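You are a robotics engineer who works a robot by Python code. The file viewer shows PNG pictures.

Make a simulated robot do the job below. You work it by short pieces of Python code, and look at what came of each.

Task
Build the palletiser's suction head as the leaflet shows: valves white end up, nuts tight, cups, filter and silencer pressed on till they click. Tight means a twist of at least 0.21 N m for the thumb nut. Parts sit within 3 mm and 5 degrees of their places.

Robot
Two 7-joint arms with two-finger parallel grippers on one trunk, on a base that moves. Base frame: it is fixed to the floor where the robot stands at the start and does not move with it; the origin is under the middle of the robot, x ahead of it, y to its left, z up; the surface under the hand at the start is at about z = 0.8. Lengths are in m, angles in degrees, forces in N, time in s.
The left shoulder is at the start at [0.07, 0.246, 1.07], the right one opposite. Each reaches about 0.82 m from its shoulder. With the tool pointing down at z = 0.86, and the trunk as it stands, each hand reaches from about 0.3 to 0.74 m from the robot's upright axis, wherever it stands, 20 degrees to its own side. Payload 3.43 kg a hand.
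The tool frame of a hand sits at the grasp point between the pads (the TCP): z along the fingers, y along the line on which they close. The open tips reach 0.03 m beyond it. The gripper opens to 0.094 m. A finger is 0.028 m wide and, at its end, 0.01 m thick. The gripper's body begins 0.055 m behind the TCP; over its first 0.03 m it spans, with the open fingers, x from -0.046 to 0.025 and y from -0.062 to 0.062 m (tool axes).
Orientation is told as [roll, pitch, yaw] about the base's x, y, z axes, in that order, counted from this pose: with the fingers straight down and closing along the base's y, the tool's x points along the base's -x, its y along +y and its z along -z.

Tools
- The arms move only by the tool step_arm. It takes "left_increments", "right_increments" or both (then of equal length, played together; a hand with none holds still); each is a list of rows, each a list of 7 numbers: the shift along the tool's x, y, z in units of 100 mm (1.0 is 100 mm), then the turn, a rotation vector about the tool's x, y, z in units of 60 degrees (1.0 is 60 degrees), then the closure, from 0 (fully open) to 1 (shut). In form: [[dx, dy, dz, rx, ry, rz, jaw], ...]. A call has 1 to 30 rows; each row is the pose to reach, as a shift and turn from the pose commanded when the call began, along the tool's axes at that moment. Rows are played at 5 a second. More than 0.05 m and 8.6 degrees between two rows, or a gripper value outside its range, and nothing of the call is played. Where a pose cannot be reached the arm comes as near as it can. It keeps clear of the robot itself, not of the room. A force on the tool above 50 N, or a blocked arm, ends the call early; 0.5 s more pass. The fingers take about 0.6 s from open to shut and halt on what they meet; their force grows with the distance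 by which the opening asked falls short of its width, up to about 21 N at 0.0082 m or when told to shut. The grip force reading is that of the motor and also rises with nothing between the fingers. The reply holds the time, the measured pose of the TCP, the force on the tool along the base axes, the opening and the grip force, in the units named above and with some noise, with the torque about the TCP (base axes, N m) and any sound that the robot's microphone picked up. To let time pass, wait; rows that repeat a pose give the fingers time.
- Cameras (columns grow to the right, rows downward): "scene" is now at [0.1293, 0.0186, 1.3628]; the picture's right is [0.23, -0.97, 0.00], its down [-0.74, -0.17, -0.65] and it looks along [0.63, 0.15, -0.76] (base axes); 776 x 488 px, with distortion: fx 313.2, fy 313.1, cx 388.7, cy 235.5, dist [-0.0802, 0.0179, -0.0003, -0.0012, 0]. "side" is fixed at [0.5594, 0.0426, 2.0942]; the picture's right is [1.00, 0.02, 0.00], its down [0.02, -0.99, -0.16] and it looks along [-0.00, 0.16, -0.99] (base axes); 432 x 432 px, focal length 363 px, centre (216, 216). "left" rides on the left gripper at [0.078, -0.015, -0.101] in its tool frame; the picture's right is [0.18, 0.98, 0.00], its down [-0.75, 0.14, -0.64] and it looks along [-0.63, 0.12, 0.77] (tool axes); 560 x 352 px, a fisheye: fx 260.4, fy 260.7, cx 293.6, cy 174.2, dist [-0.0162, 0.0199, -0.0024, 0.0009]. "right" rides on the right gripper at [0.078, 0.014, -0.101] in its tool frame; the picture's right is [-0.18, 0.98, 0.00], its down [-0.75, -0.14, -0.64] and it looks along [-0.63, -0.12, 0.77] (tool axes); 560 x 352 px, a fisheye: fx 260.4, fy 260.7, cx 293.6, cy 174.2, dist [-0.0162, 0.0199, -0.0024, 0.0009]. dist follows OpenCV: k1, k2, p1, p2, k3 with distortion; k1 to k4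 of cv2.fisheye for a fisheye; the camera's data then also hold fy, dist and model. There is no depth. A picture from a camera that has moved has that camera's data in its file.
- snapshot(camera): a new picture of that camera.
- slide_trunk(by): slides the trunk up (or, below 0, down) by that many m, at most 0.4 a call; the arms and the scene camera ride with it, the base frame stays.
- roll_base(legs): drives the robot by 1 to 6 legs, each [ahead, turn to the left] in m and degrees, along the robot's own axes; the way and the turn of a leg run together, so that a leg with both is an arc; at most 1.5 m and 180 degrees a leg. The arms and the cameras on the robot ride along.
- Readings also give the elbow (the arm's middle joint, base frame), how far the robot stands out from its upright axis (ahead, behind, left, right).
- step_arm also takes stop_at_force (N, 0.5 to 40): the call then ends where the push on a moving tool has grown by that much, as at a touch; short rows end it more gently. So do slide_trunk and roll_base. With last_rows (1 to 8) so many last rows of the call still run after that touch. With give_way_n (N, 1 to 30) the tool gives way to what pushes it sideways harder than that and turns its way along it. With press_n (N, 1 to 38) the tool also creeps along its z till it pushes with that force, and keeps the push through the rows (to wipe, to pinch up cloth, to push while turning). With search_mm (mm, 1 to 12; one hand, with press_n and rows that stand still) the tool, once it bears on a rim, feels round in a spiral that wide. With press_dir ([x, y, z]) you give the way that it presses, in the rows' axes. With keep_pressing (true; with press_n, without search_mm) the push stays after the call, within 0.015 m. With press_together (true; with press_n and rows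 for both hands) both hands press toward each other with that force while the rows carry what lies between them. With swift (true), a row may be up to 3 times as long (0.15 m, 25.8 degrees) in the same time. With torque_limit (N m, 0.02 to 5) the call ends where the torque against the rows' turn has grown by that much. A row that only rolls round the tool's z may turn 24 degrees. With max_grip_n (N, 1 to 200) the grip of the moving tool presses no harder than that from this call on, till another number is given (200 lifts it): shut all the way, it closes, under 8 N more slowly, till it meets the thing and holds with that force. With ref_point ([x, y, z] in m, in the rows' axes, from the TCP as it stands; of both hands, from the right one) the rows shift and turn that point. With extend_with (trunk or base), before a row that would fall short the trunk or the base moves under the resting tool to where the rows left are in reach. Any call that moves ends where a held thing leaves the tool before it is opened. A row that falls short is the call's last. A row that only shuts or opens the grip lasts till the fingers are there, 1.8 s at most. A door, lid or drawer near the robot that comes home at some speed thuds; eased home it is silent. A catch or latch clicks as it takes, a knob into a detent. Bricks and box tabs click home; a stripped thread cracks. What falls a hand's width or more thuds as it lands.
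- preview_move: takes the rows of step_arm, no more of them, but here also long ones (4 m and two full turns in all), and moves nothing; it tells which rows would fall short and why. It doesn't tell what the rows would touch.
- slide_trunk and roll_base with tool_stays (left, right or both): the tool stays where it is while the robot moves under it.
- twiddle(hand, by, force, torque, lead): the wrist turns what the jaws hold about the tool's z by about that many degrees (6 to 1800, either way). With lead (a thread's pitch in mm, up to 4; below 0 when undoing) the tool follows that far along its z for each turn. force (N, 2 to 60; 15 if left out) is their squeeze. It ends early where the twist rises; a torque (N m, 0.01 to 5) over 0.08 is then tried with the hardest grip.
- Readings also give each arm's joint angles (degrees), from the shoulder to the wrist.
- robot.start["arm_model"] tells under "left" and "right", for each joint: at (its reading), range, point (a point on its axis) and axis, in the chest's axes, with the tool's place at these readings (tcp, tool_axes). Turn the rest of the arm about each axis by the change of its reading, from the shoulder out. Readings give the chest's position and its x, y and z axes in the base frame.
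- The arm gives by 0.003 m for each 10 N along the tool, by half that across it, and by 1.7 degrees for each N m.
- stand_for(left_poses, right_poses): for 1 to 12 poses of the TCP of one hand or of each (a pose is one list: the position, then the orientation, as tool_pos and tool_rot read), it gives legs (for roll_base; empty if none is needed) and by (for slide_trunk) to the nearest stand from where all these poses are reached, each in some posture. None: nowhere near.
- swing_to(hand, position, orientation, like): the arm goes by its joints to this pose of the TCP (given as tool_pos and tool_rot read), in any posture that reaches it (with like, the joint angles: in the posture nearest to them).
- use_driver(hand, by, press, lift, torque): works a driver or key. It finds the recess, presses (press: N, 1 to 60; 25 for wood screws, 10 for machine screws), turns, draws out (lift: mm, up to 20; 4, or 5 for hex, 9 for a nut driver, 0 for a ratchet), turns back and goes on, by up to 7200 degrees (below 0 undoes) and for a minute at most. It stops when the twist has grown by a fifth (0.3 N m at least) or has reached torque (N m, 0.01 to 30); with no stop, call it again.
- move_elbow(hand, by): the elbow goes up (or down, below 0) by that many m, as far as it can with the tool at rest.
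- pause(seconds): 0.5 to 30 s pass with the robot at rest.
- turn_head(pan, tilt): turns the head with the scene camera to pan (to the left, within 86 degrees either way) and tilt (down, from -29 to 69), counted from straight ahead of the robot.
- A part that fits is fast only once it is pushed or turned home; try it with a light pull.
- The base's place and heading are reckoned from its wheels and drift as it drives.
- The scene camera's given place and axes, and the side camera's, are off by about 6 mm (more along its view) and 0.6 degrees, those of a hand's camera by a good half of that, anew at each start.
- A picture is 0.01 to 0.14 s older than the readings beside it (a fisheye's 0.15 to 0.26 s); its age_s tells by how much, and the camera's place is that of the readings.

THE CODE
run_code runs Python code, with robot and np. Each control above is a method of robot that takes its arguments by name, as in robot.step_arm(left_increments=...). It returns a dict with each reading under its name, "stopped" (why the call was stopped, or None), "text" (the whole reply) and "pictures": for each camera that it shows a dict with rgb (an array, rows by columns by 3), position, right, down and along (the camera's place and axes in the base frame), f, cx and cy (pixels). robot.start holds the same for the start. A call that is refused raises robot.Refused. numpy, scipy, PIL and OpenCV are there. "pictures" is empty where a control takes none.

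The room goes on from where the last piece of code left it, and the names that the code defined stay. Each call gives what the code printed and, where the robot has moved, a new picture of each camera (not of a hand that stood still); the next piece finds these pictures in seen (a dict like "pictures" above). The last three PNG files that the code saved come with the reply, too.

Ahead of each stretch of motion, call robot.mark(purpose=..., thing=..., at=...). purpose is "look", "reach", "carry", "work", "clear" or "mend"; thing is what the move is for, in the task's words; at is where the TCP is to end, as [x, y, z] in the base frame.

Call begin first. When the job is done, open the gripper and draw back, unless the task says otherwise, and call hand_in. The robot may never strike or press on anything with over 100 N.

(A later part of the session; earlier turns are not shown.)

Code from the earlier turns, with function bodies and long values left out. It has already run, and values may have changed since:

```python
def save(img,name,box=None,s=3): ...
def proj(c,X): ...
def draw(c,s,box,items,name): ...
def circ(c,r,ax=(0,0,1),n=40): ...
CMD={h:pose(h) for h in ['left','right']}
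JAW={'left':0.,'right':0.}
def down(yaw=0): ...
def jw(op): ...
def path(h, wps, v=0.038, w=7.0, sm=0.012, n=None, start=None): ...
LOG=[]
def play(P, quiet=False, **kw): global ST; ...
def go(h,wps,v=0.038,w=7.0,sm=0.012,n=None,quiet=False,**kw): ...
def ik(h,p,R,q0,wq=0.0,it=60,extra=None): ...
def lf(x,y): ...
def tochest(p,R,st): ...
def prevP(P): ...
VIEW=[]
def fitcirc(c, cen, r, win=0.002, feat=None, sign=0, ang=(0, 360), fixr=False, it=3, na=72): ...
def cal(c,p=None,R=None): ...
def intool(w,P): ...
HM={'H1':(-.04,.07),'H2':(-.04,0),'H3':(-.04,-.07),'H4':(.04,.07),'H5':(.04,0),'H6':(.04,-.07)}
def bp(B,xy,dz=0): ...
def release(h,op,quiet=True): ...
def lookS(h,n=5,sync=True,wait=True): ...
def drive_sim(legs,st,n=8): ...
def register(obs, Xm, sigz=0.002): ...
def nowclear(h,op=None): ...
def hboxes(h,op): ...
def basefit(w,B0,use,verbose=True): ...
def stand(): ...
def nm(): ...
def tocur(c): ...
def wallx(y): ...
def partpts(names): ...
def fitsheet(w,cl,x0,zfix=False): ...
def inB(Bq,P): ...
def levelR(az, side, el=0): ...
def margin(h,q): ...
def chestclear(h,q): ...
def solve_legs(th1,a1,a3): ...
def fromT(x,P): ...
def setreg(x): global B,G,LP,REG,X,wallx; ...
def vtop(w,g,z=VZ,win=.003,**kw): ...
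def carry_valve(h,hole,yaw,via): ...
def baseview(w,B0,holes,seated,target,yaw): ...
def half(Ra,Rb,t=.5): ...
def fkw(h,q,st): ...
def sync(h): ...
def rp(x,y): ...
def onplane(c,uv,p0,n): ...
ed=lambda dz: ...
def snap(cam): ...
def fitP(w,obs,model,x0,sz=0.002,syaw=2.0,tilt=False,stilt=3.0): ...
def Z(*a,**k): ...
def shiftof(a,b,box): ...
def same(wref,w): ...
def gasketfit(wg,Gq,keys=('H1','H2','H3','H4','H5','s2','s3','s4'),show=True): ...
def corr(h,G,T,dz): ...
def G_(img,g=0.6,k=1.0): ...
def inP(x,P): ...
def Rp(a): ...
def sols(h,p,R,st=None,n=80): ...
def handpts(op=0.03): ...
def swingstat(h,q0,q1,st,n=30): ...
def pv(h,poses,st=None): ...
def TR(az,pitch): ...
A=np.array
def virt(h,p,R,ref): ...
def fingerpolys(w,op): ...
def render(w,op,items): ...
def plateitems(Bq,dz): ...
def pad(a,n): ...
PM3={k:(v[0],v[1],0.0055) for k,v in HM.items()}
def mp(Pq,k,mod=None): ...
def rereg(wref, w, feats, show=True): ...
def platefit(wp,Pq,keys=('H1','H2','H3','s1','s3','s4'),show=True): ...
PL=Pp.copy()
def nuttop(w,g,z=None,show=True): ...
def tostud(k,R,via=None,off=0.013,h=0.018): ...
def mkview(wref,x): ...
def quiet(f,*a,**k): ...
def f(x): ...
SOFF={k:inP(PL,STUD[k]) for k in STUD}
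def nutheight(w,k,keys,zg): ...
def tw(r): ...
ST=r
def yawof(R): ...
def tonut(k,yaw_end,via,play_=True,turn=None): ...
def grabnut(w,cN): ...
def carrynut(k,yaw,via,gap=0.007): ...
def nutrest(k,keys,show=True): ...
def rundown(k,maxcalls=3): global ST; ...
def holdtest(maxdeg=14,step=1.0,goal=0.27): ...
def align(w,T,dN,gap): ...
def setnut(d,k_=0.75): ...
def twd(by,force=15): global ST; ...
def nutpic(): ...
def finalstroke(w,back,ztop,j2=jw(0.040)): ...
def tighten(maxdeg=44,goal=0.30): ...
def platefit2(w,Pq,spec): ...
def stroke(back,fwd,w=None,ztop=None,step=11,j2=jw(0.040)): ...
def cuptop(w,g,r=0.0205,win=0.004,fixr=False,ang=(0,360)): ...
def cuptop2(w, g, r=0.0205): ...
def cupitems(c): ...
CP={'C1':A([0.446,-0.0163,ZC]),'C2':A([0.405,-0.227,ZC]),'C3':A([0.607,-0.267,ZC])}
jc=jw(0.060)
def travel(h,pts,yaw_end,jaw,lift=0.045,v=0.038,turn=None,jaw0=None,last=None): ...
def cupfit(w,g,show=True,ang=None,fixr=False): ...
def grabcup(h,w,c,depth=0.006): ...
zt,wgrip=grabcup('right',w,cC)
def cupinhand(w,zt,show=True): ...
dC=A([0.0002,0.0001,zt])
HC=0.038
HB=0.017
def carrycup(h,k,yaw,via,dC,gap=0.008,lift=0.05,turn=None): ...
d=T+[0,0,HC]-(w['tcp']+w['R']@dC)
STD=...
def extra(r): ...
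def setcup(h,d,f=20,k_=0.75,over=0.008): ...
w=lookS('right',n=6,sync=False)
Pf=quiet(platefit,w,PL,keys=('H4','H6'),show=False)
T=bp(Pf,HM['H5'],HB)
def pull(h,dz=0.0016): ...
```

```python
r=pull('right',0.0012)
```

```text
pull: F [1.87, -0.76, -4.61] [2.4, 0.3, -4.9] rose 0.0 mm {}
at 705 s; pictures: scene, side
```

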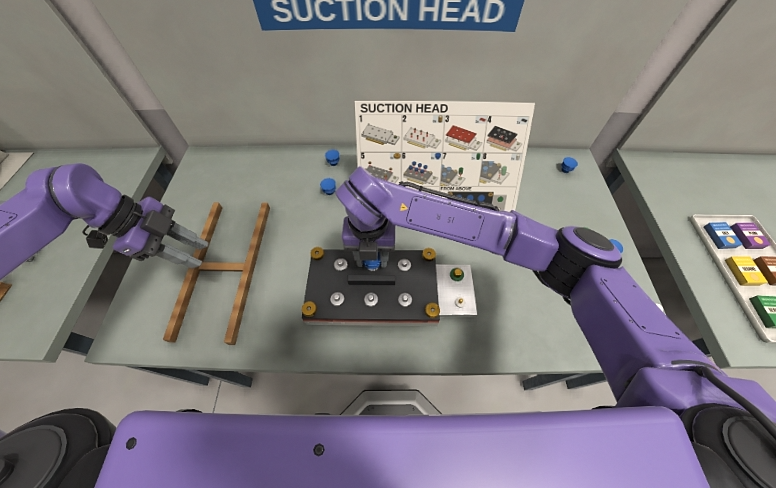

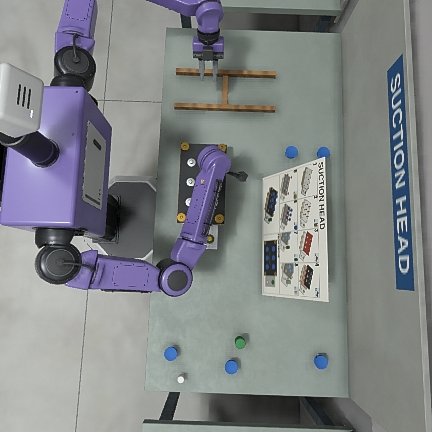

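```python
c2,_=cupfit(cal(VIEW[85]),CP['C2'],show=False)
CP['C2']=c2
def fetchcup(h,k,yaw,via,turn=None,first=True):
    T=CP[k]
    robot.mark(purpose='reach',thing='cup',at=[float(T[0]),float(T[1]),0.8435])
    if first: r=release(h,0.051)
    pp=travel(h,list(via)+[A([T[0],T[1],0.915])],yaw,jc,jaw0=jw(0.051),last=(T[0],T[1],0.893),turn=turn)
    r=play({h:pp})
    w=lookS(h,n=6)
    c,rC=cupfit(w,T,show=False)
    assert abs(rC-0.0213)<0.001
    zt,wg_=grabcup(h,w,c)
    c,_=cupinhand(wg_,zt)
    d=intool(wg_,c)
    return d,w
dM,wC2=fetchcup('right','C2',178,[(0.49,0.05,0.975),(0.42,-0.19,0.95)])
```

```text
cup [ 0.4061 -0.2267  0.8375] 0.0213 9e-05 tool [-0.0405  0.2096  0.0571]
right pos [ 0.4062 -0.2287  0.8933] rot [0.1, -0.1, 178.0] F [0.0, 0.5, -0.1] T [-0.01, 0.03, 0.0] open 0.0601 0.0 q [47.5, 108.3, 99.0, 113.2, 71.3, 65.8, -10.0]
  t 710.9 chest [0.1051, 0.3031, 1.2244] stopped: None | right joints allow a turn about the tool's z of: [180.0, -160.0]
view 89 right cam-tcp [ 0.406  -0.2282  0.8933] [  0.23  -0.05 177.84] cmd [ 0.4061 -0.2267  0.893 ] meas [ 0.4061 -0.2286  0.8933]
cup [ 0.4062 -0.2297  0.8375] 0.0215 8e-05 tool [0.0003 0.0011 0.0558]
right pos [ 0.4062 -0.2299  0.845 ] rot [0.2, -0.1, 178.0] F [0.2, -1.3, -0.8] T [0.03, -0.02, 0.01] open 0.0601 0.1 q [47.0, 102.5, 93.4, 108.4, 69.8, 59.2, -6.4]
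  t 712.7 chest [0.1052, 0.3029, 1.2244] stopped: None | right joints allow a turn about the tool's z of: [180.0, -160.0]
right pos [ 0.4062 -0.2301  0.8448] rot [-0.3, -0.1, 178.0] F [-0.4, 0.2, -0.5] T [0.0, 0.0, -0.02] open 0.04 20.9 q [47.1, 102.5, 93.3, 108.0, 70.7, 59.1, -7.2]
  t 714.1 chest [0.1051, 0.3031, 1.2244] stopped: None | right joints allow a turn about the tool's z of: [180.0, -160.0]
view 90 right cam-tcp [ 0.4053 -0.2292  0.8443] [ -0.28  -0.08 177.86] cmd [ 0.4062 -0.2297  0.8435] meas [ 0.4062 -0.2301  0.8448]
cup [ 0.4064 -0.2296  0.8374] 0.0211 8e-05 tool [ 0.0007 -0.0001  0.0072]
at 714 s; pictures: scene, right, side, p089.png
```

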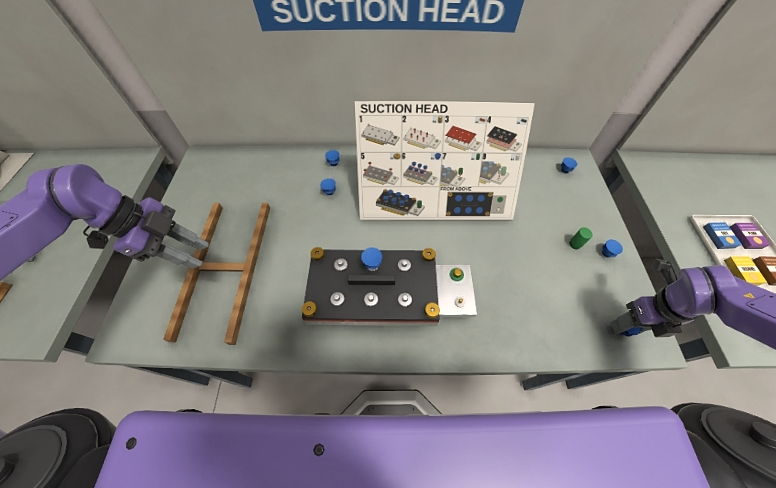

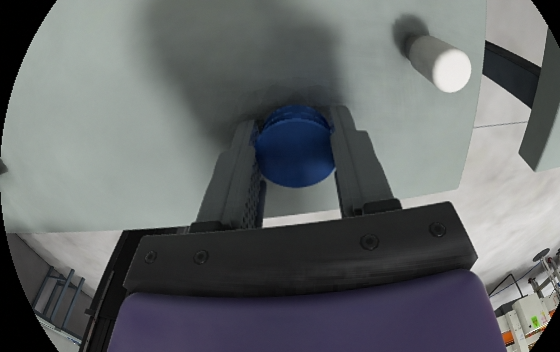

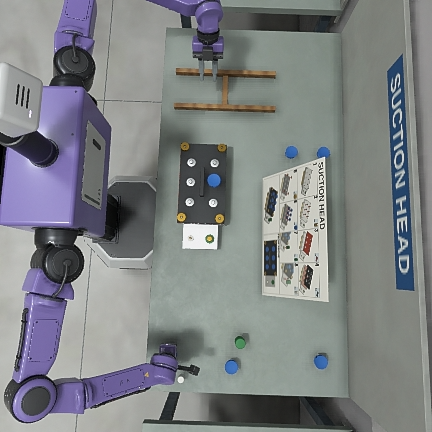

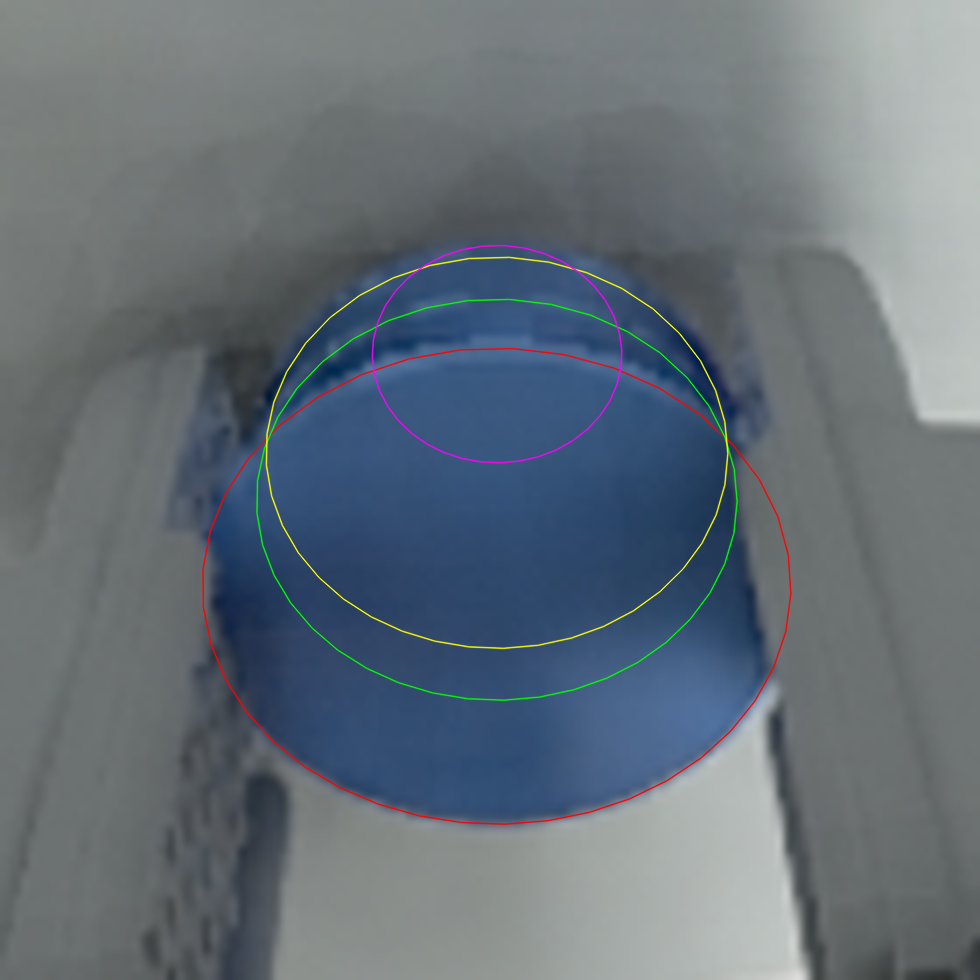

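```python
def cuprest(h,k,dC,keys,show=False):
    w=lookS(h,n=8)
    Pf=platefit(w,PL,keys=keys,show=show)
    c,_=cupinhand(w,dC[2]); dm=intool(w,c)
    dd=A([dm[0]-0.0018,dm[1]*0.5,dC[2]])
    T=bp(Pf,HM[k],HB)
    d=T+[0,0,HC]-(w['tcp']+w['R']@dd); print('rest',np.round(d,4))
    return d,w
dC=A([dM[0]-0.0018,0,dM[2]])
r=carrycup('right','H2',178,[(0.415,-0.12,0.95),(0.45,0.2,0.98)],dC)
d,w=cuprest('right','H2',dC,('H1','H3'))
```

```text
right pos [0.4628 0.3485 0.9485] rot [0.0, 0.1, 178.3] F [-0.1, -1.2, 0.5] T [-0.01, 0.0, 0.0] open 0.04 20.9 q [61.6, 13.3, 99.8, 107.5, 20.1, 124.9, 46.8]
  t 718.7 chest [0.1046, 0.3041, 1.2232] stopped: None | right joints allow a turn about the tool's z of: [170.0, -240.0]
view 91 right cam-tcp [0.4616 0.3485 0.9493] [ -0.02   0.24 178.32] cmd [0.4638 0.3461 0.9493] meas [0.4629 0.3484 0.9484]
H1 [-0.  0.  0.] 0.014 9e-05
H3 [-0. -0.  0.] 0.014 8e-05
[ 0.5012  0.3445  0.8794 -1.113   0.      0.    ] [ 0. -0. -0. -0.]
[ 0.5012  0.3445  0.8794 -1.113   0.      0.    ] [ 0. -0. -0. -0.]
cup [0.4628 0.3479 0.9417] 0.0211 9e-05 tool [0.0005 0.0005 0.0072]
rest [ 0.0003 -0.0029 -0.0072]
at 719 s; pictures: scene, right, side, p090.png
```

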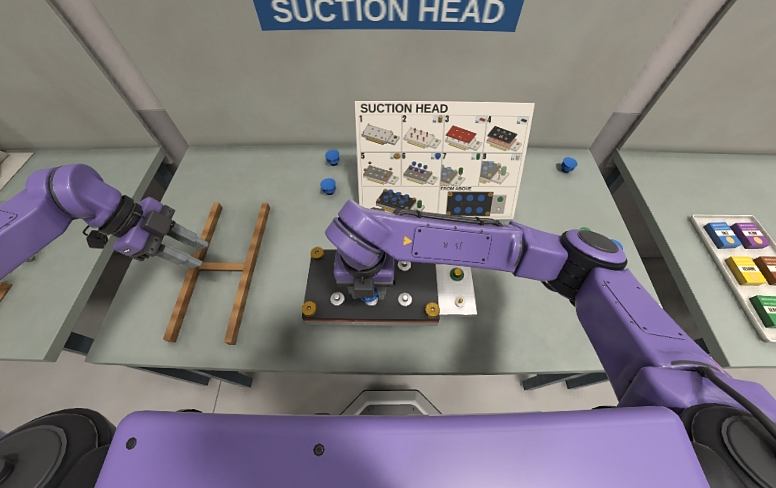

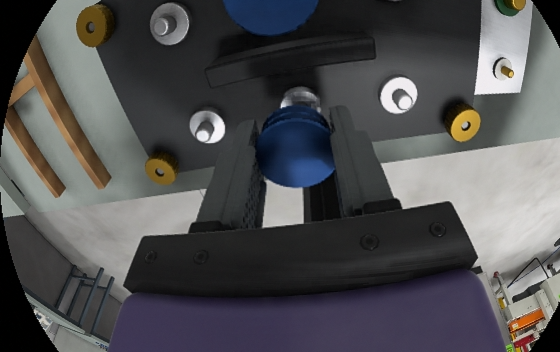

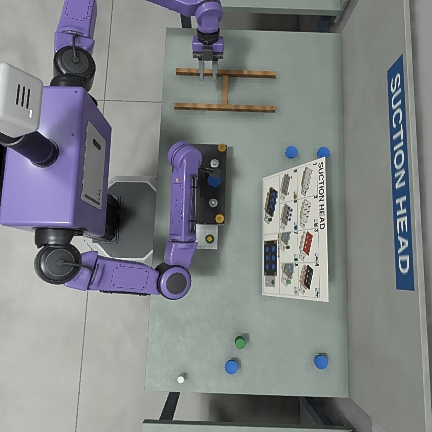

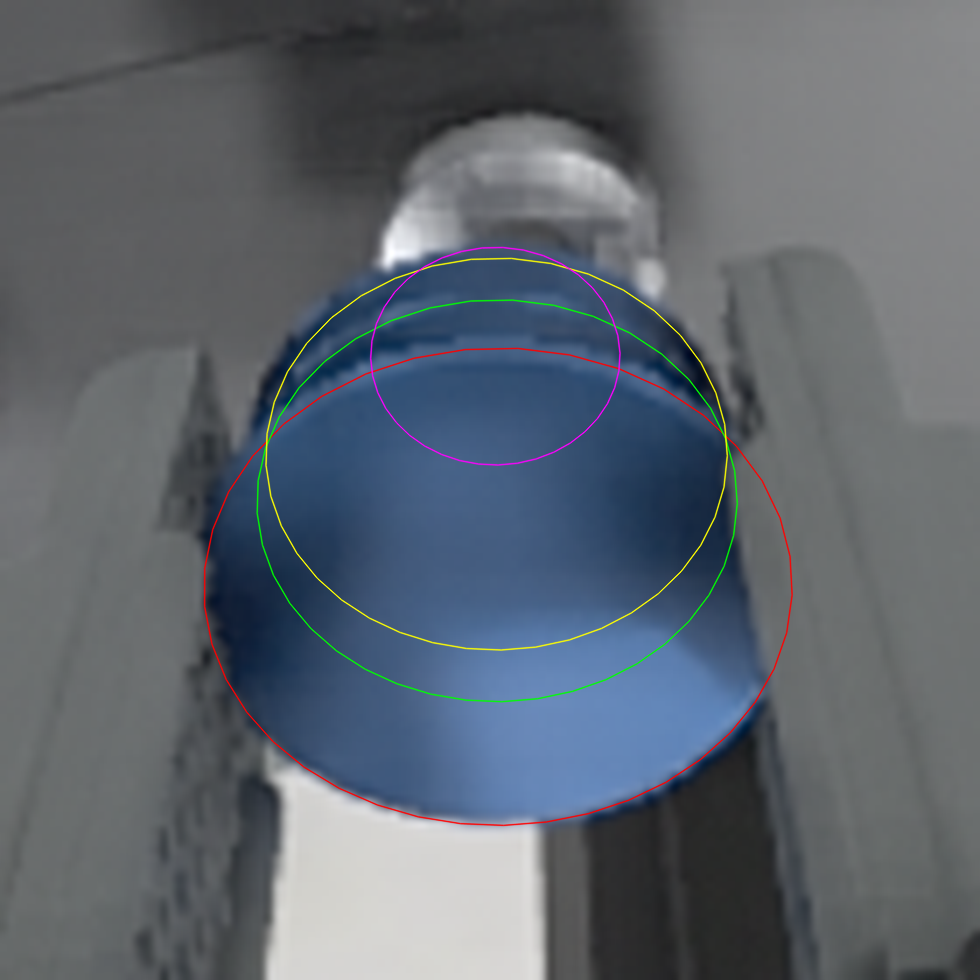

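```python
def presscup(h,k,d,k_=0.8,keys=None,dC=None):
    T=bp(PL,HM[k],0)
    robot.mark(purpose='work',thing='cup',at=[float(T[0]),float(T[1]),0.929])
    r=setcup(h,d,f=18,k_=k_)
    ok=r.get('heard')=='snap'
    if ok: r=pull(h,0.0026)
    return ok
ok=presscup('right','H2',d)
w=lookS('right',n=6,sync=False,wait=False)
Pf=quiet(platefit,w,PL,keys=('H1','H3'),show=False)
c,_=cupinhand(w,dC[2],show=False)
print(ok,'on-axis check',np.round(bp(Pf,HM['H2'],HB)+[0,0,HC]-c,4))
```

```text
right pos [0.4617 0.3445 0.9302] rot [-0.2, 0.4, 178.3] F [-0.8, 1.9, 0.9] T [0.09, -0.04, -0.04] open 0.04 20.7 q [59.7, 14.3, 98.9, 107.3, 19.3, 122.4, 47.4]
  t 722.8 chest [0.1058, 0.3049, 1.2232] stopped: stopped in row 16 (right hand): the force on the tool changed by as much as was asked; the commanded pose now lies on the row's line, as far along as the tool got | right joints allow a turn about the tool's z of: [170.0, -250.0] / heard: snap / stopped in row 16 (right hand): the force on the tool changed by as much as was asked; the commanded pose now lies on the row's line, as far along as the tool got
depth on barb 11.0 mm [-0.8, 1.9, 0.9] {'heard': 'snap'}
pull: F [1.06, 3.29, -5.95] [2.2, 3.5, -6.7] rose 0.0 mm {}
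view 92 right cam-tcp [0.4616 0.3457 0.9308] [ -0.07   0.33 178.23] cmd [0.4617 0.3445 0.9328] meas [0.4617 0.3445 0.9302]
cup [0.4619 0.3447 0.9233] 0.0211 9e-05 tool [0.0003 0.0004 0.0072]
True on-axis check [-0.0011  0.0004  0.0109]
at 724 s; pictures: scene, right, side
```

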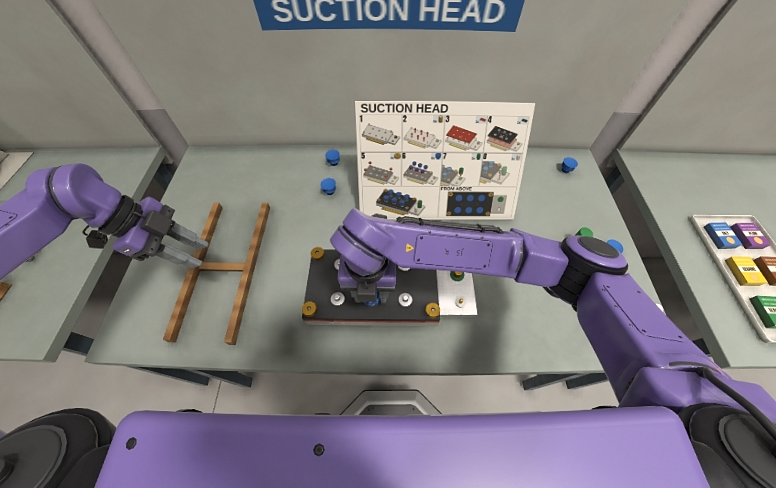

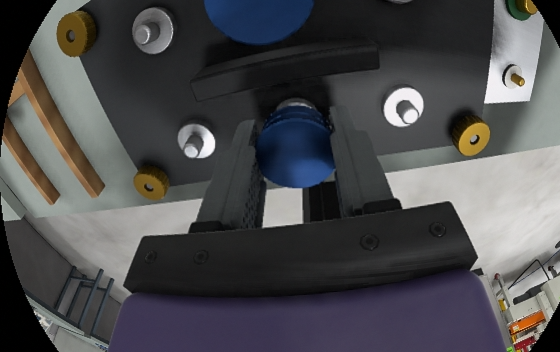

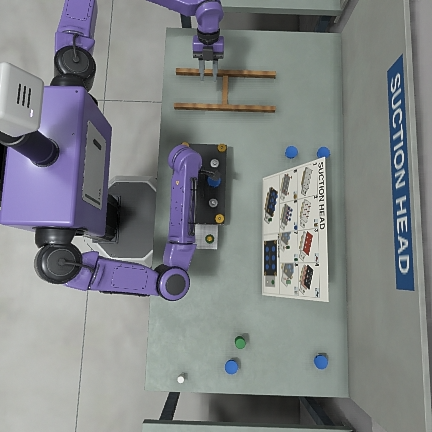

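```python
dM,wC3=fetchcup('right','C3',178,[(0.50,0.10,0.98),(0.585,-0.225,0.955)])
save(G_(wC3['rgb'],0.8),nm(),None,2)
```

```text
right pos [ 0.6063 -0.2649  0.8953] rot [0.3, -0.5, 178.0] F [-0.6, 0.2, 0.6] T [-0.02, 0.0, 0.02] open 0.0604 0.0 q [57.6, 69.1, 111.8, 65.4, 55.3, 93.1, -31.2]
  t 729.7 chest [0.1054, 0.3034, 1.222] stopped: None | right joints allow a turn about the tool's z of: [210.0, -140.0]
view 93 right cam-tcp [ 0.6048 -0.266   0.8949] [  0.33  -0.47 177.94] cmd [ 0.607 -0.267  0.893] meas [ 0.6063 -0.2648  0.8952]
cup [ 0.6079 -0.2695  0.8375] 0.0212 7e-05 tool [0.003  0.0036 0.0575]
right pos [ 0.609  -0.2718  0.846 ] rot [-0.2, 0.1, 177.9] F [-0.5, 1.2, 1.0] T [-0.01, -0.03, 0.03] open 0.0604 0.1 q [50.7, 63.2, 116.4, 56.8, 55.8, 86.8, -32.7]
  t 731.6 chest [0.1048, 0.3037, 1.2247] stopped: None | right joints allow a turn about the tool's z of: [210.0, -140.0]
right pos [ 0.609  -0.2719  0.8457] rot [-0.2, 0.1, 177.9] F [-0.2, 0.4, 1.1] T [0.01, 0.01, -0.02] open 0.0402 21.0 q [50.7, 63.2, 116.4, 56.7, 55.9, 86.8, -32.8]
  t 732.5 chest [0.1048, 0.3038, 1.2247] stopped: None | right joints allow a turn about the tool's z of: [210.0, -140.0]
view 94 right cam-tcp [ 0.607  -0.2707  0.8447] [ -0.17   0.01 177.87] cmd [ 0.608  -0.2694  0.8435] meas [ 0.609  -0.2719  0.8457]
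cup [ 0.6076 -0.2713  0.8373] 0.0211 0.00014 tool [-0.0005  0.      0.008 ]
at 733 s; pictures: scene, right, side, p091.png, p092.png
```

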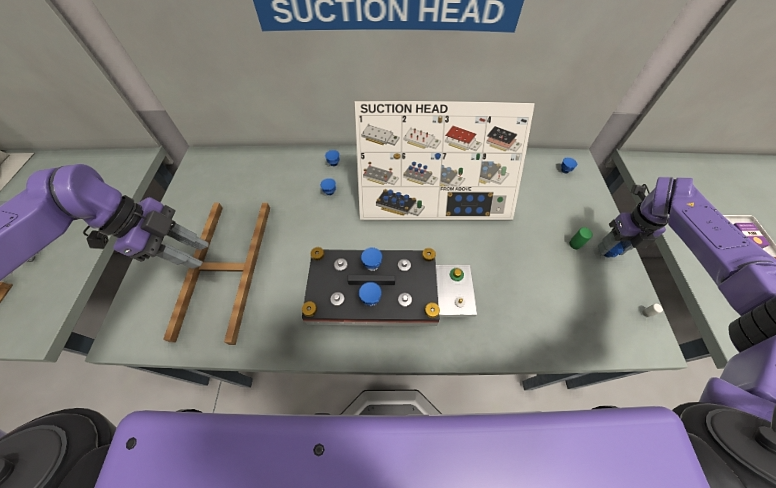

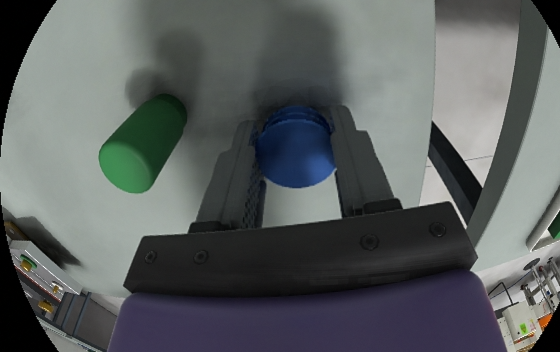

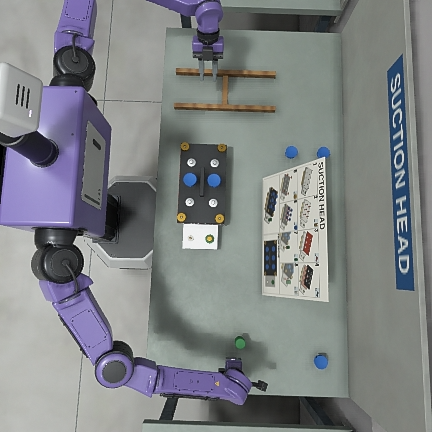

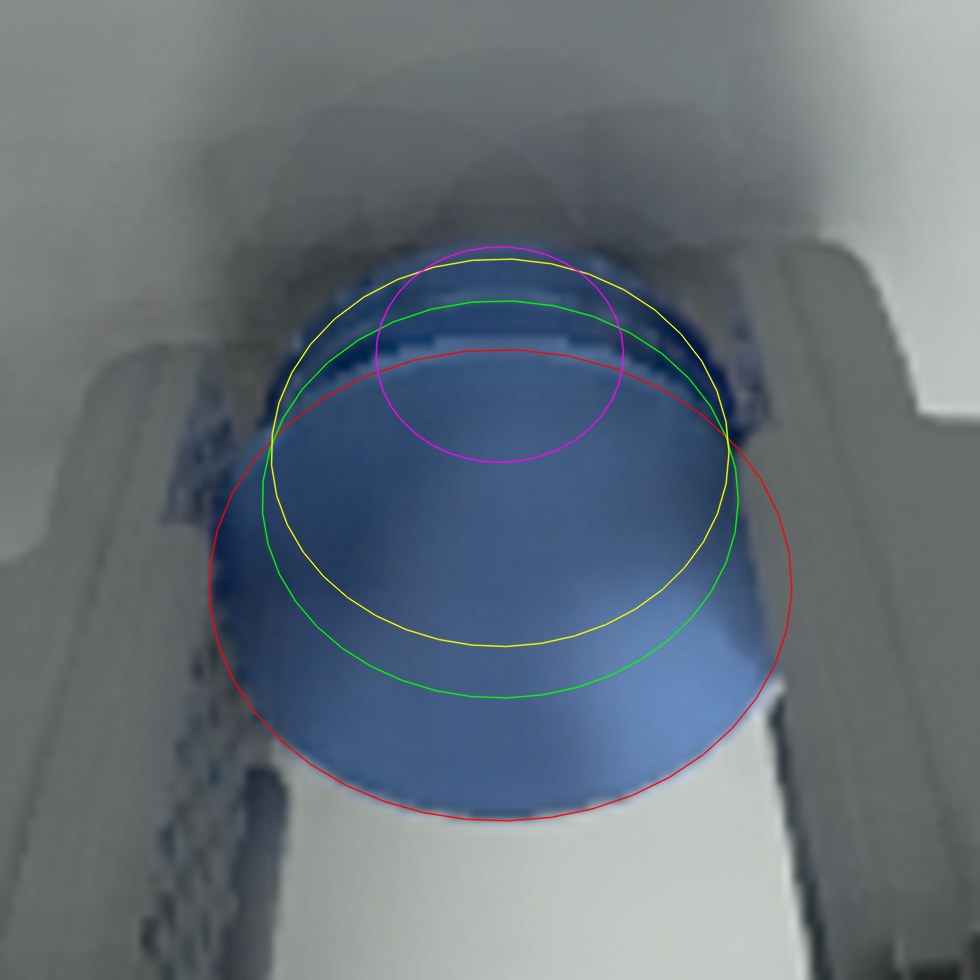

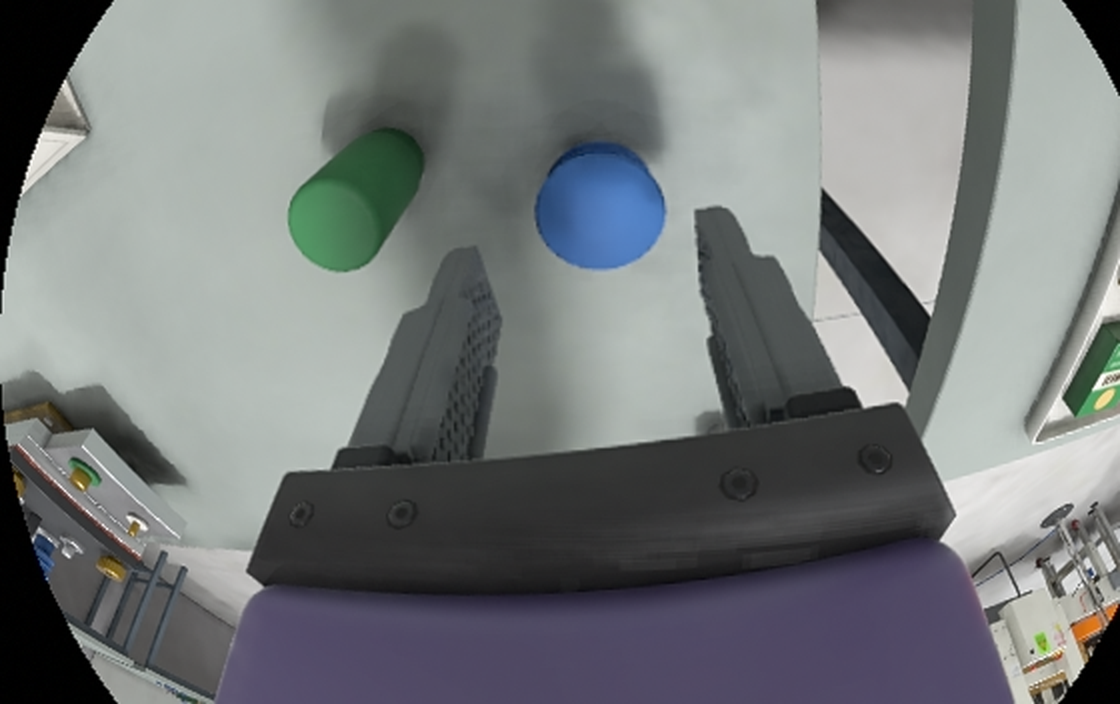

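```python
dC=A([dM[0]-0.0009,0,dM[2]])
r=carrycup('right','H3',178,[(0.57,-0.19,0.955),(0.475,0.17,0.978)],dC,lift=0.06)
w=lookS('right',n=8)
save(G_(w['rgb'],0.8),nm(),None,2)
```

```text
right pos [0.4637 0.276  0.9484] rot [0.0, -0.3, 177.9] F [0.0, 0.1, -0.6] T [-0.01, 0.0, 0.01] open 0.0402 20.8 q [60.2, 27.6, 101.8, 118.2, 22.5, 123.8, 44.4]
  t 736.8 chest [0.1055, 0.3034, 1.2232] stopped: None | right joints allow a turn about the tool's z of: [170.0, -240.0]
view 95 right cam-tcp [0.4621 0.2751 0.9477] [ -0.1   -0.12 177.81] cmd [0.4626 0.2761 0.95  ] meas [0.4638 0.276  0.9483]
at 737 s; pictures: scene, right, side, p093.png
```

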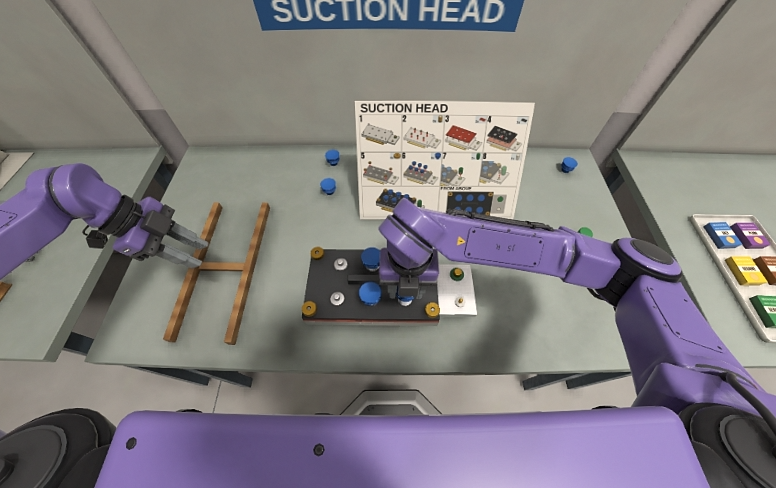

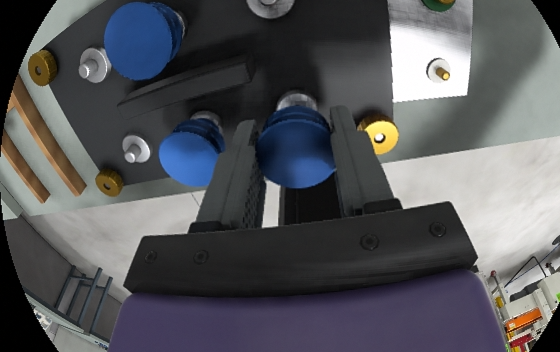

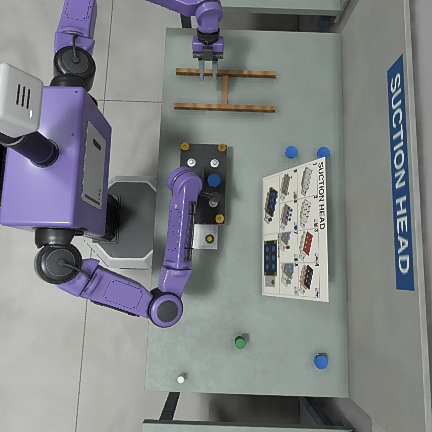

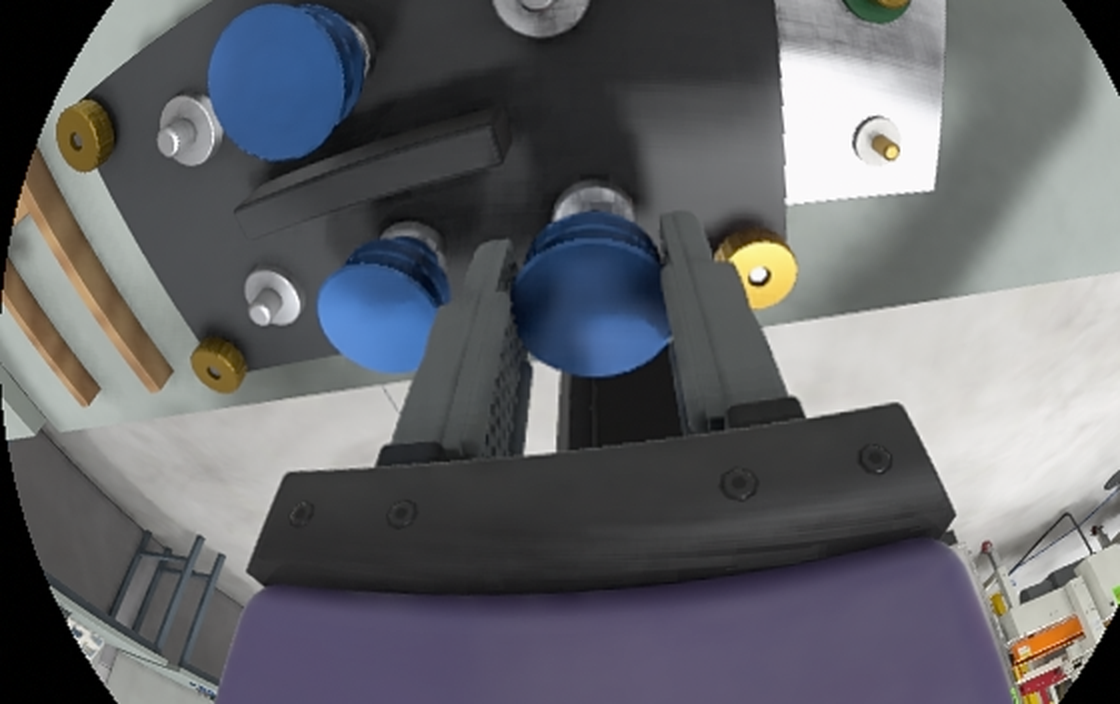

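```python
for i in '1234': PM3['t'+i]=(SOFF['s'+i][0],SOFF['s'+i][1],0.0144); PM3['n'+i]=(SOFF['s'+i][0],SOFF['s'+i][1],0.016)
def platefit3(w,Pq,spec,show=True):
    o={};rad={}
    for it in range(2):
        for k,ang in spec.items():
            g=mp(Pq,k)
            if k[0]=='H': rr,ft=0.0141,(0,1,1)
            elif k[0]=='n': rr,ft=0.0042,(1,0,-1)
            elif k[0]=='K': rr,ft=0.0213,(-1,0,1)
            if ang is None:
                dv=g-A(w['position']); a0=np.degrees(np.arctan2(dv[1],dv[0])); ang=(a0-100,a0+100)
            c,r_,e=fitcirc(w,g,rr,win=(0.003 if it==0 else 0.0013),feat=ft,sign=0,ang=ang,fixr=(ang!=(0,360))); o[k]=proj(w,c); rad[k]=rr
            if it: print(k,np.round(c-g,4),round(r_,4),round(e,5))
        x,res=fitP(w,o,PM3,Pq,sz=0.002,syaw=0.3); Pq=x[:4]
    print(np.round(x,4),res.ravel())
    if show: draw({**w,'rgb':G_(w['rgb'],0.7)},3,(20,0,540,220),[(circ(mp(Pq,k),rad[k]),(0,255,0),'l') for k in spec]+[(circ(mp(Pq,k),0.0141),(255,0,0),'l') for k in HM if k not in spec],nm())
    return Pq
Pf=platefit3(w,PL,{'H1':(0,360),'H4':(60,260),'H6':(110,250),'n3':(0,360)})
c,_=cupinhand(w,dC[2],show=False); dm=intool(w,c)
dd=A([dm[0]-0.0009,dm[1]*0.5,dC[2]])
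d=bp(Pf,HM['H3'],HB)+[0,0,HC]-(w['tcp']+w['R']@dd); print('rest',np.round(d,4))
```

```text
H1 [-0.0001  0.0003  0.    ] 0.0142 9e-05
H4 [-0.0001 -0.0001  0.    ] 0.0141 8e-05
H6 [ 0.0001 -0.0001  0.    ] 0.0141 7e-05
n3 [0.0001 0.0001 0.    ] 0.004 8e-05
[ 0.5013  0.3444  0.8792 -1.1448  0.      0.    ] [ 0.17 -0.14 -0.15 -0.07 -0.11  0.12  0.12  0.04]
cup [0.4622 0.2751 0.94  ] 0.0211 5e-05 tool [-0.0007  0.0005  0.008 ]
rest [-0.0014 -0.0002 -0.0058]
at 737 s; pictures: p094.png
```

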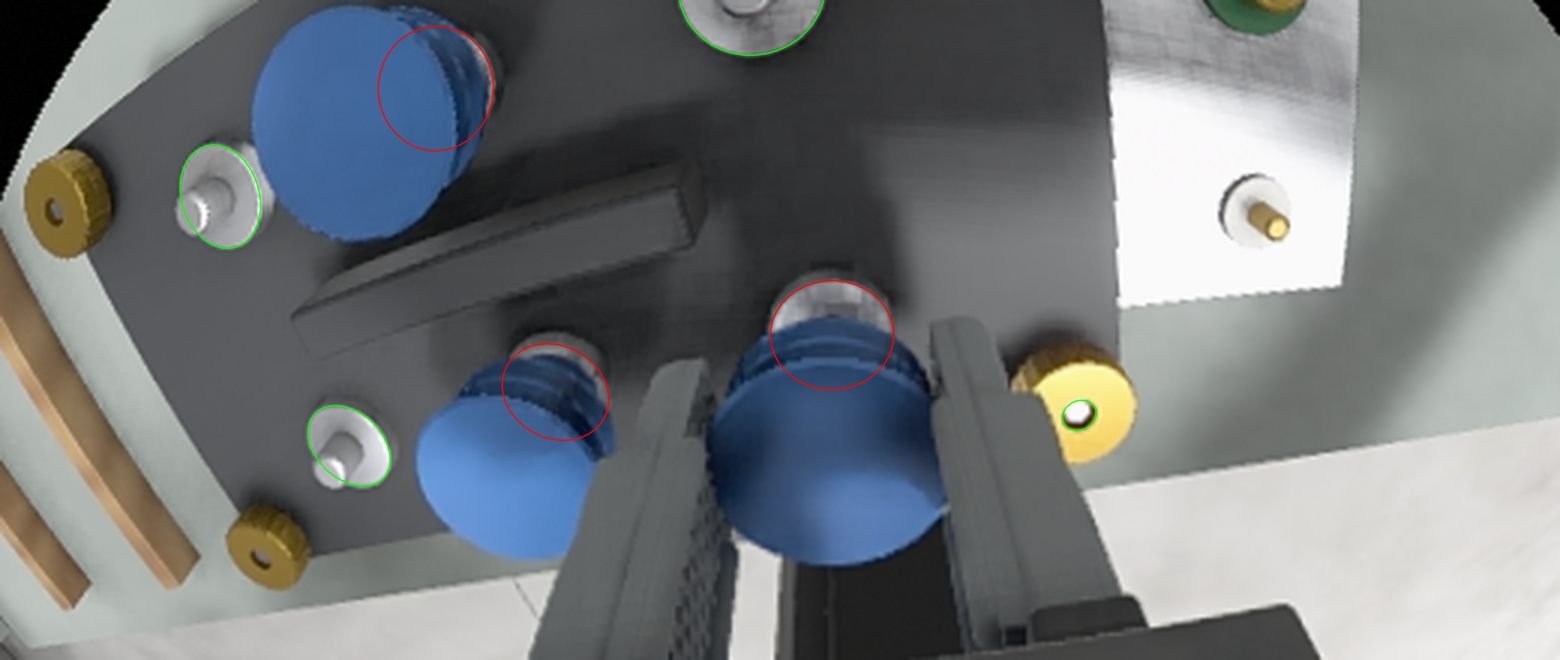

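```python
def presscup(h,k,d,k_=0.8):
    T=bp(PL,HM[k],0)
    robot.mark(purpose='work',thing='cup',at=[float(T[0]),float(T[1]),0.929])
    r=setcup(h,d,f=18,k_=k_)
    ok=r.get('heard')=='snap'
    if ok: r=pull(h,0.0023)
    return ok
ok=presscup('right','H3',d); print(ok)
w=lookS('right',n=6,sync=False,wait=False)
```

```text
right pos [0.4619 0.2778 0.9312] rot [-0.1, -0.2, 177.8] F [0.0, -4.8, 0.0] T [0.01, -0.08, 0.05] open 0.0402 21.2 q [58.5, 27.8, 100.7, 117.6, 21.5, 121.5, 45.2]
  t 740.9 chest [0.1053, 0.3032, 1.2229] stopped: stopped in row 15 (right hand): the force on the tool changed by as much as was asked; the commanded pose now lies on the row's line, as far along as the tool got | right joints allow a turn about the tool's z of: [170.0, -250.0] / heard: snap / stopped in row 15 (right hand): the force on the tool changed by as much as was asked; the commanded pose now lies on the row's line, as far along as the tool got
depth on barb 11.3 mm [0.0, -4.8, 0.0] {'heard': 'snap'}
pull: F [1.17, -2.72, -4.05] [1.4, -2.1, -5.6] rose 0.0 mm {}
True
view 96 right cam-tcp [0.461  0.2758 0.931 ] [ -0.    -0.07 177.72] cmd [0.4619 0.2778 0.9335] meas [0.4619 0.2778 0.9312]
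at 742 s; pictures: scene, right, side
```

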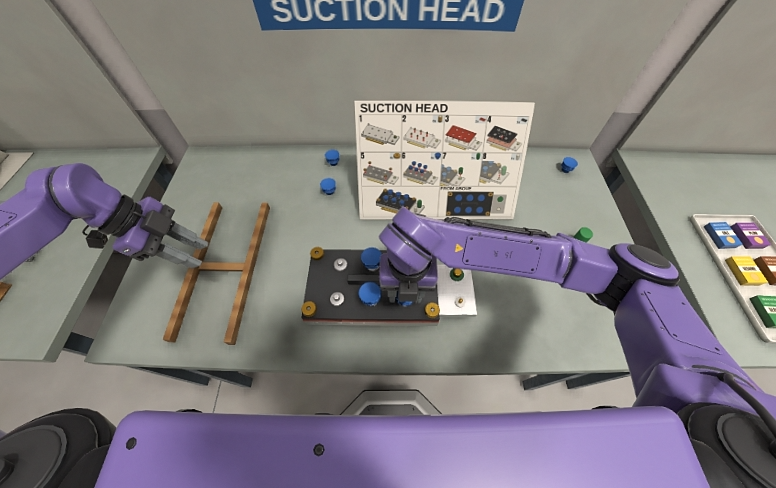

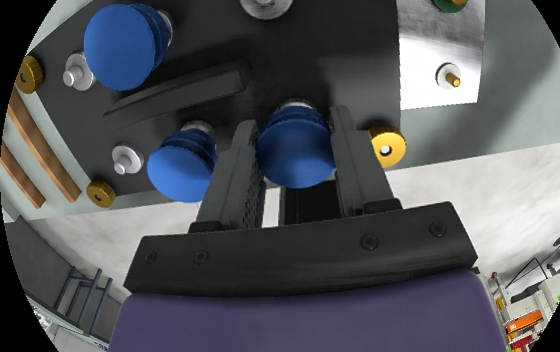

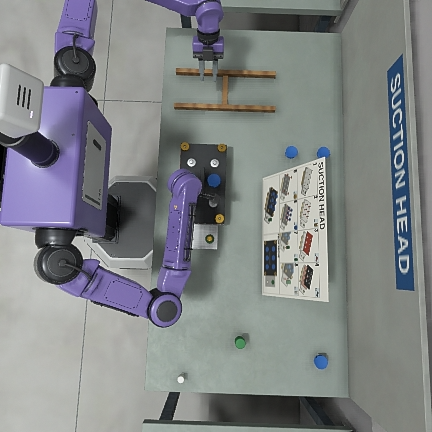

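```python
st0=stand(); print(st0)
qR=A(ST['right_joint angles']);qL=A(ST['left_joint angles'])
def stq(h,p,yaw,x0,q0,dz=0):
    st=(x0,st0[1]-0.007*(x0-st0[0]),st0[2],1.225+dz)
    pc,Rc=tochest(A(p),down(yaw),st)
    q,e=ik(h,pc,Rc,A(q0,float))
    return np.round(q),round(float(e),4),round(float(chestclear(h,q)),3)
qL0=[72,40,92,100,45,100,45]; qR0=[70,40,90,100,45,100,20]
for x0 in (0.33,0.35):
    print(x0,'C4',stq('right',[0.904,-0.25,0.8435],270,x0,[70,40,90,50,45,95,-110]),'C6',stq('left',[0.937,0.474,0.8435],0,x0,qL0))
for x0 in (0.15,0.17,0.19):
    print(x0,'C5',stq('left',[0.82,0.4745,0.8435],0,x0,qL0),stq('left',[0.82,0.4745,0.8435],0,x0,qL0,-0.05))
    print('   H1',stq('left',[0.464,0.416,0.97],0,x0,qL0),'H4',stq('left',[0.544,0.4145,0.97],0,x0,qL0))
    print('   H6',stq('right',[0.541,0.2745,0.97],178,x0,qR0),'Fsp',stq('right',[0.54,0.155,0.96],178,x0,qR0),'Ssp',stq('right',[0.46,0.155,0.94],178,x0,qR0))
    print('   S',stq('right',[0.441,-0.309,0.85],178,x0,qR0),'F',stq('right',[0.636,-0.19,0.86],178,x0,qR0))
```

```text
(0.1055, 0.3045, -0.38960529564671487, 1.2238)
0.33 C4 (array([  66.,   43.,  101.,   26.,   62.,   86., -133.]), 0.0, 0.252) C6 (array([ 49.,  16., 133.,  59.,   8., 109., 172.]), 0.0, 0.174)
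0.35 C4 (array([  64.,   52.,  101.,   41.,   62.,   85., -127.]), 0.0, 0.268) C6 (array([ 45.,  19., 135.,  66.,   4., 113., 172.]), 0.0, 0.171)
0.15 C5 (array([ 71.,  -6., 125.,   2.,  27.,  87., 163.]), 0.009, 0.172) (array([ 69.,   7., 119.,  28.,  26., 101., 167.]), 0.0, 0.188)
   H1 (array([ 21.,  34., 137., 138., -27., 164., 172.]), 0.014, 0.101) H4 (array([ 34.,  30., 134., 122., -20., 161., 172.]), 0.0, 0.152)
   H6 (array([ 74.,  28.,  94., 113.,  39., 112.,  49.]), 0.0, 0.186) Fsp (array([ 73.,  52.,  94., 125.,  42., 107.,  40.]), 0.0, 0.188) Ssp (array([ 68.,  57.,  91., 139.,  35., 106.,  50.]), 0.0, 0.128)
   S (array([ 59., 103.,  83.,  95.,  78.,  62., -25.]), 0.0, 0.322) F (array([ 64.,  72.,  94.,  80.,  62.,  81., -12.]), 0.0, 0.302)
0.17 C5 (array([ 63.,   9., 120.,  34.,  26.,  97., 172.]), 0.0, 0.182) (array([ 65.,  14., 119.,  44.,  25., 105., 172.]), 0.0, 0.196)
   H1 (array([ 17.,  35., 138., 142., -29., 164., 172.]), 0.0178, 0.084) H4 (array([ 33.,  32., 134., 126., -22., 164., 172.]), 0.0, 0.141)
   H6 (array([ 74.,  29.,  94., 117.,  38., 113.,  52.]), 0.0, 0.176) Fsp (array([ 72.,  54.,  94., 129.,  41., 107.,  42.]), 0.0, 0.174) Ssp (array([ 67.,  58.,  90., 142.,  33., 106.,  53.]), 0.0, 0.11)
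   S (array([ 59., 106.,  82.,  97.,  79.,  60., -25.]), 0.0, 0.32) F (array([ 63.,  75.,  94.,  85.,  62.,  80., -10.]), 0.0, 0.308)
0.19 C5 (array([ 55.,  13., 128.,  48.,  14., 104., 172.]), 0.0, 0.178) (array([ 59.,  17., 125.,  55.,  16., 111., 172.]), 0.0, 0.194)
   H1 (array([ 14.,  35., 138., 144., -30., 164., 172.]), 0.0225, 0.074) H4 (array([ 29.,  33., 135., 130., -23., 164., 172.]), 0.0047, 0.13)
   H6 (array([ 73.,  29.,  93., 121.,  37., 114.,  55.]), 0.0, 0.165) Fsp (array([ 71.,  55.,  94., 133.,  40., 108.,  45.]), 0.0, 0.16) Ssp (array([ 21.,  47., 130., 144.,  -6., 143.,  19.]), 0.0069, 0.085)
   S (array([ 59., 109.,  80., 100.,  79.,  58., -26.]), 0.0, 0.317) F (array([62., 79., 93., 90., 62., 78., -9.]), 0.0, 0.312)
at 742 s; pictures: none, as the robot has not moved
```

```python
qL0=[72,40,92,100,45,100,45]
for x0 in (0.34,0.35):
    print(x0,'C4',stq('right',[0.904,-0.25,0.8435],270,x0,[70,40,90,50,45,95,-110]),'C6',stq('left',[0.937,0.474,0.8435],-90,x0,[72,40,92,60,45,100,100]))
for x0 in (0.14,0.16,0.17,0.18):
    print(x0,'C5',stq('left',[0.82,0.4745,0.8435],-140,x0,qL0),stq('left',[0.82,0.4745,0.8435],-140,x0,qL0,-0.05))
    print('   H1',stq('left',[0.464,0.416,0.97],178,x0,qL0),'H4',stq('left',[0.544,0.4145,0.97],178,x0,qL0))
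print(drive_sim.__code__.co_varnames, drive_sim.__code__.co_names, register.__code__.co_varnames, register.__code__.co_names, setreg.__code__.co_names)
print(LOG[-1] if False else len(LOG))
```

```text
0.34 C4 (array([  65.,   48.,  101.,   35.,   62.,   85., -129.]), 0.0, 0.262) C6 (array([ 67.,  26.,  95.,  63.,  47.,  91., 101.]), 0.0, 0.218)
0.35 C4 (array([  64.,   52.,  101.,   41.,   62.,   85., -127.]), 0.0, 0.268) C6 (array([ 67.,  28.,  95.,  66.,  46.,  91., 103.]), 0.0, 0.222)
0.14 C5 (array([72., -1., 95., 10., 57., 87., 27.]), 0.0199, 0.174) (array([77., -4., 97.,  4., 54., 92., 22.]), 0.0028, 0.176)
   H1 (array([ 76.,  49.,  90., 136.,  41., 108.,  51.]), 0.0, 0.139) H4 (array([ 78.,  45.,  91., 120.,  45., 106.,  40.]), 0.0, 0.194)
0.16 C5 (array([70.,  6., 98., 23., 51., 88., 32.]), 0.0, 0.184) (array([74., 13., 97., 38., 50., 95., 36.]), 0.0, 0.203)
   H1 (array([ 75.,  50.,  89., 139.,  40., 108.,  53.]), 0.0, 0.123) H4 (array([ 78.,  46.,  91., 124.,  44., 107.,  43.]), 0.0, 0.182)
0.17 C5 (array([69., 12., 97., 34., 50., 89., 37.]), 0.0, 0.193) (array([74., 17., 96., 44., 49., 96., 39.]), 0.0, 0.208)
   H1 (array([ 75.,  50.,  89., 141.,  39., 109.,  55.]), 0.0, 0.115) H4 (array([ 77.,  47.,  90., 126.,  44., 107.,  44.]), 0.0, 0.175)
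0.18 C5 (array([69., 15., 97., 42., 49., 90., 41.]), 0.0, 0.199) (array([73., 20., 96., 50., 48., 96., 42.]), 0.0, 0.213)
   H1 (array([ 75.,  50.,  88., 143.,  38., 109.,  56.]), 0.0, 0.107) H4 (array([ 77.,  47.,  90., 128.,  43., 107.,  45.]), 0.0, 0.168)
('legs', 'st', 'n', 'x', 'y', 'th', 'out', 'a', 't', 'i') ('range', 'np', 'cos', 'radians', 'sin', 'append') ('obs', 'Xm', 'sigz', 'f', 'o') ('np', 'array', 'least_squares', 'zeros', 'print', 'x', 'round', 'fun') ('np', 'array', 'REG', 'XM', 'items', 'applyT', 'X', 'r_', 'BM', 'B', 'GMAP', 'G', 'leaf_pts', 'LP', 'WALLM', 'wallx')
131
at 742 s; pictures: none, as the robot has not moved
```

```python
robot.mark(purpose='reach',thing='cup',at=[0.904,-0.25,0.8435])
r=release('right',0.051)
ppR=travel('right',[(0.52,0.10,0.985),(0.62,-0.19,0.965),(0.652,-0.248,0.94)],270,jc,jaw0=jw(0.051),turn=92)
sync('left')
ppL=path('left',[(A([0.62,0.57,0.975]),half(CMD['left'][1],down(-90),0.7),jw(0.056)),(A([0.675,0.495,0.94]),down(-90),jw(0.056))],v=0.025,w=5)
n=max(len(ppL),len(ppR)); print(len(ppL),len(ppR))
ppL=[(CMD['left'][0],CMD['left'][1],JAW['left'])]*(n-len(ppL))+ppL
prevP({'left':ppL,'right':ppR})
r=play({'left':ppL,'right':ppR})
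print(r['stands out'],r['left_elbow'],r['right_elbow'])
nowclear('left');nowclear('right')
```

```text
12 18
every row is in reach
left pos [0.6764 0.4946 0.939 ] rot [0.1, 0.1, -89.8] F [-0.6, -0.8, -0.7] T [-0.05, 0.0, 0.01] open 0.056 0.0 q [76.6, 38.5, 93.9, 82.3, 48.6, 101.5, 103.1]
right pos [ 0.6549 -0.2481  0.9428] rot [0.2, -0.3, -89.8] F [0.1, -0.3, 0.5] T [-0.01, 0.01, 0.03] open 0.0604 0.1 q [75.0, 62.2, 97.3, 57.3, 57.6, 97.0, -125.0]
  t 747.5 chest [0.1059, 0.3041, 1.2225] stopped: None | left joints allow a turn about the tool's z of: [280.0, -100.0] / right joints allow a turn about the tool's z of: [310.0, -50.0]
[0.62, 0.272, 0.473, 0.608] [0.4162, 0.7063, 1.1691] [0.3286, -0.1874, 1.1845]
elbow [0.4162, 0.7063, 1.1691] [('tip_leaf', 0.115), ('fing_leaf', 0.12), ('bulge_leaf', 0.128), ('rail_leaf', 0.129), ('body_leaf', 0.134)]
elbow [0.3286, -0.1874, 1.1845] [('fing_tab', 0.143), ('cam_leaf', 0.177), ('rail_tab', 0.198), ('bulge_tab', 0.198), ('brk_leaf', 0.203)]
at 748 s; pictures: scene, right, left, side
```

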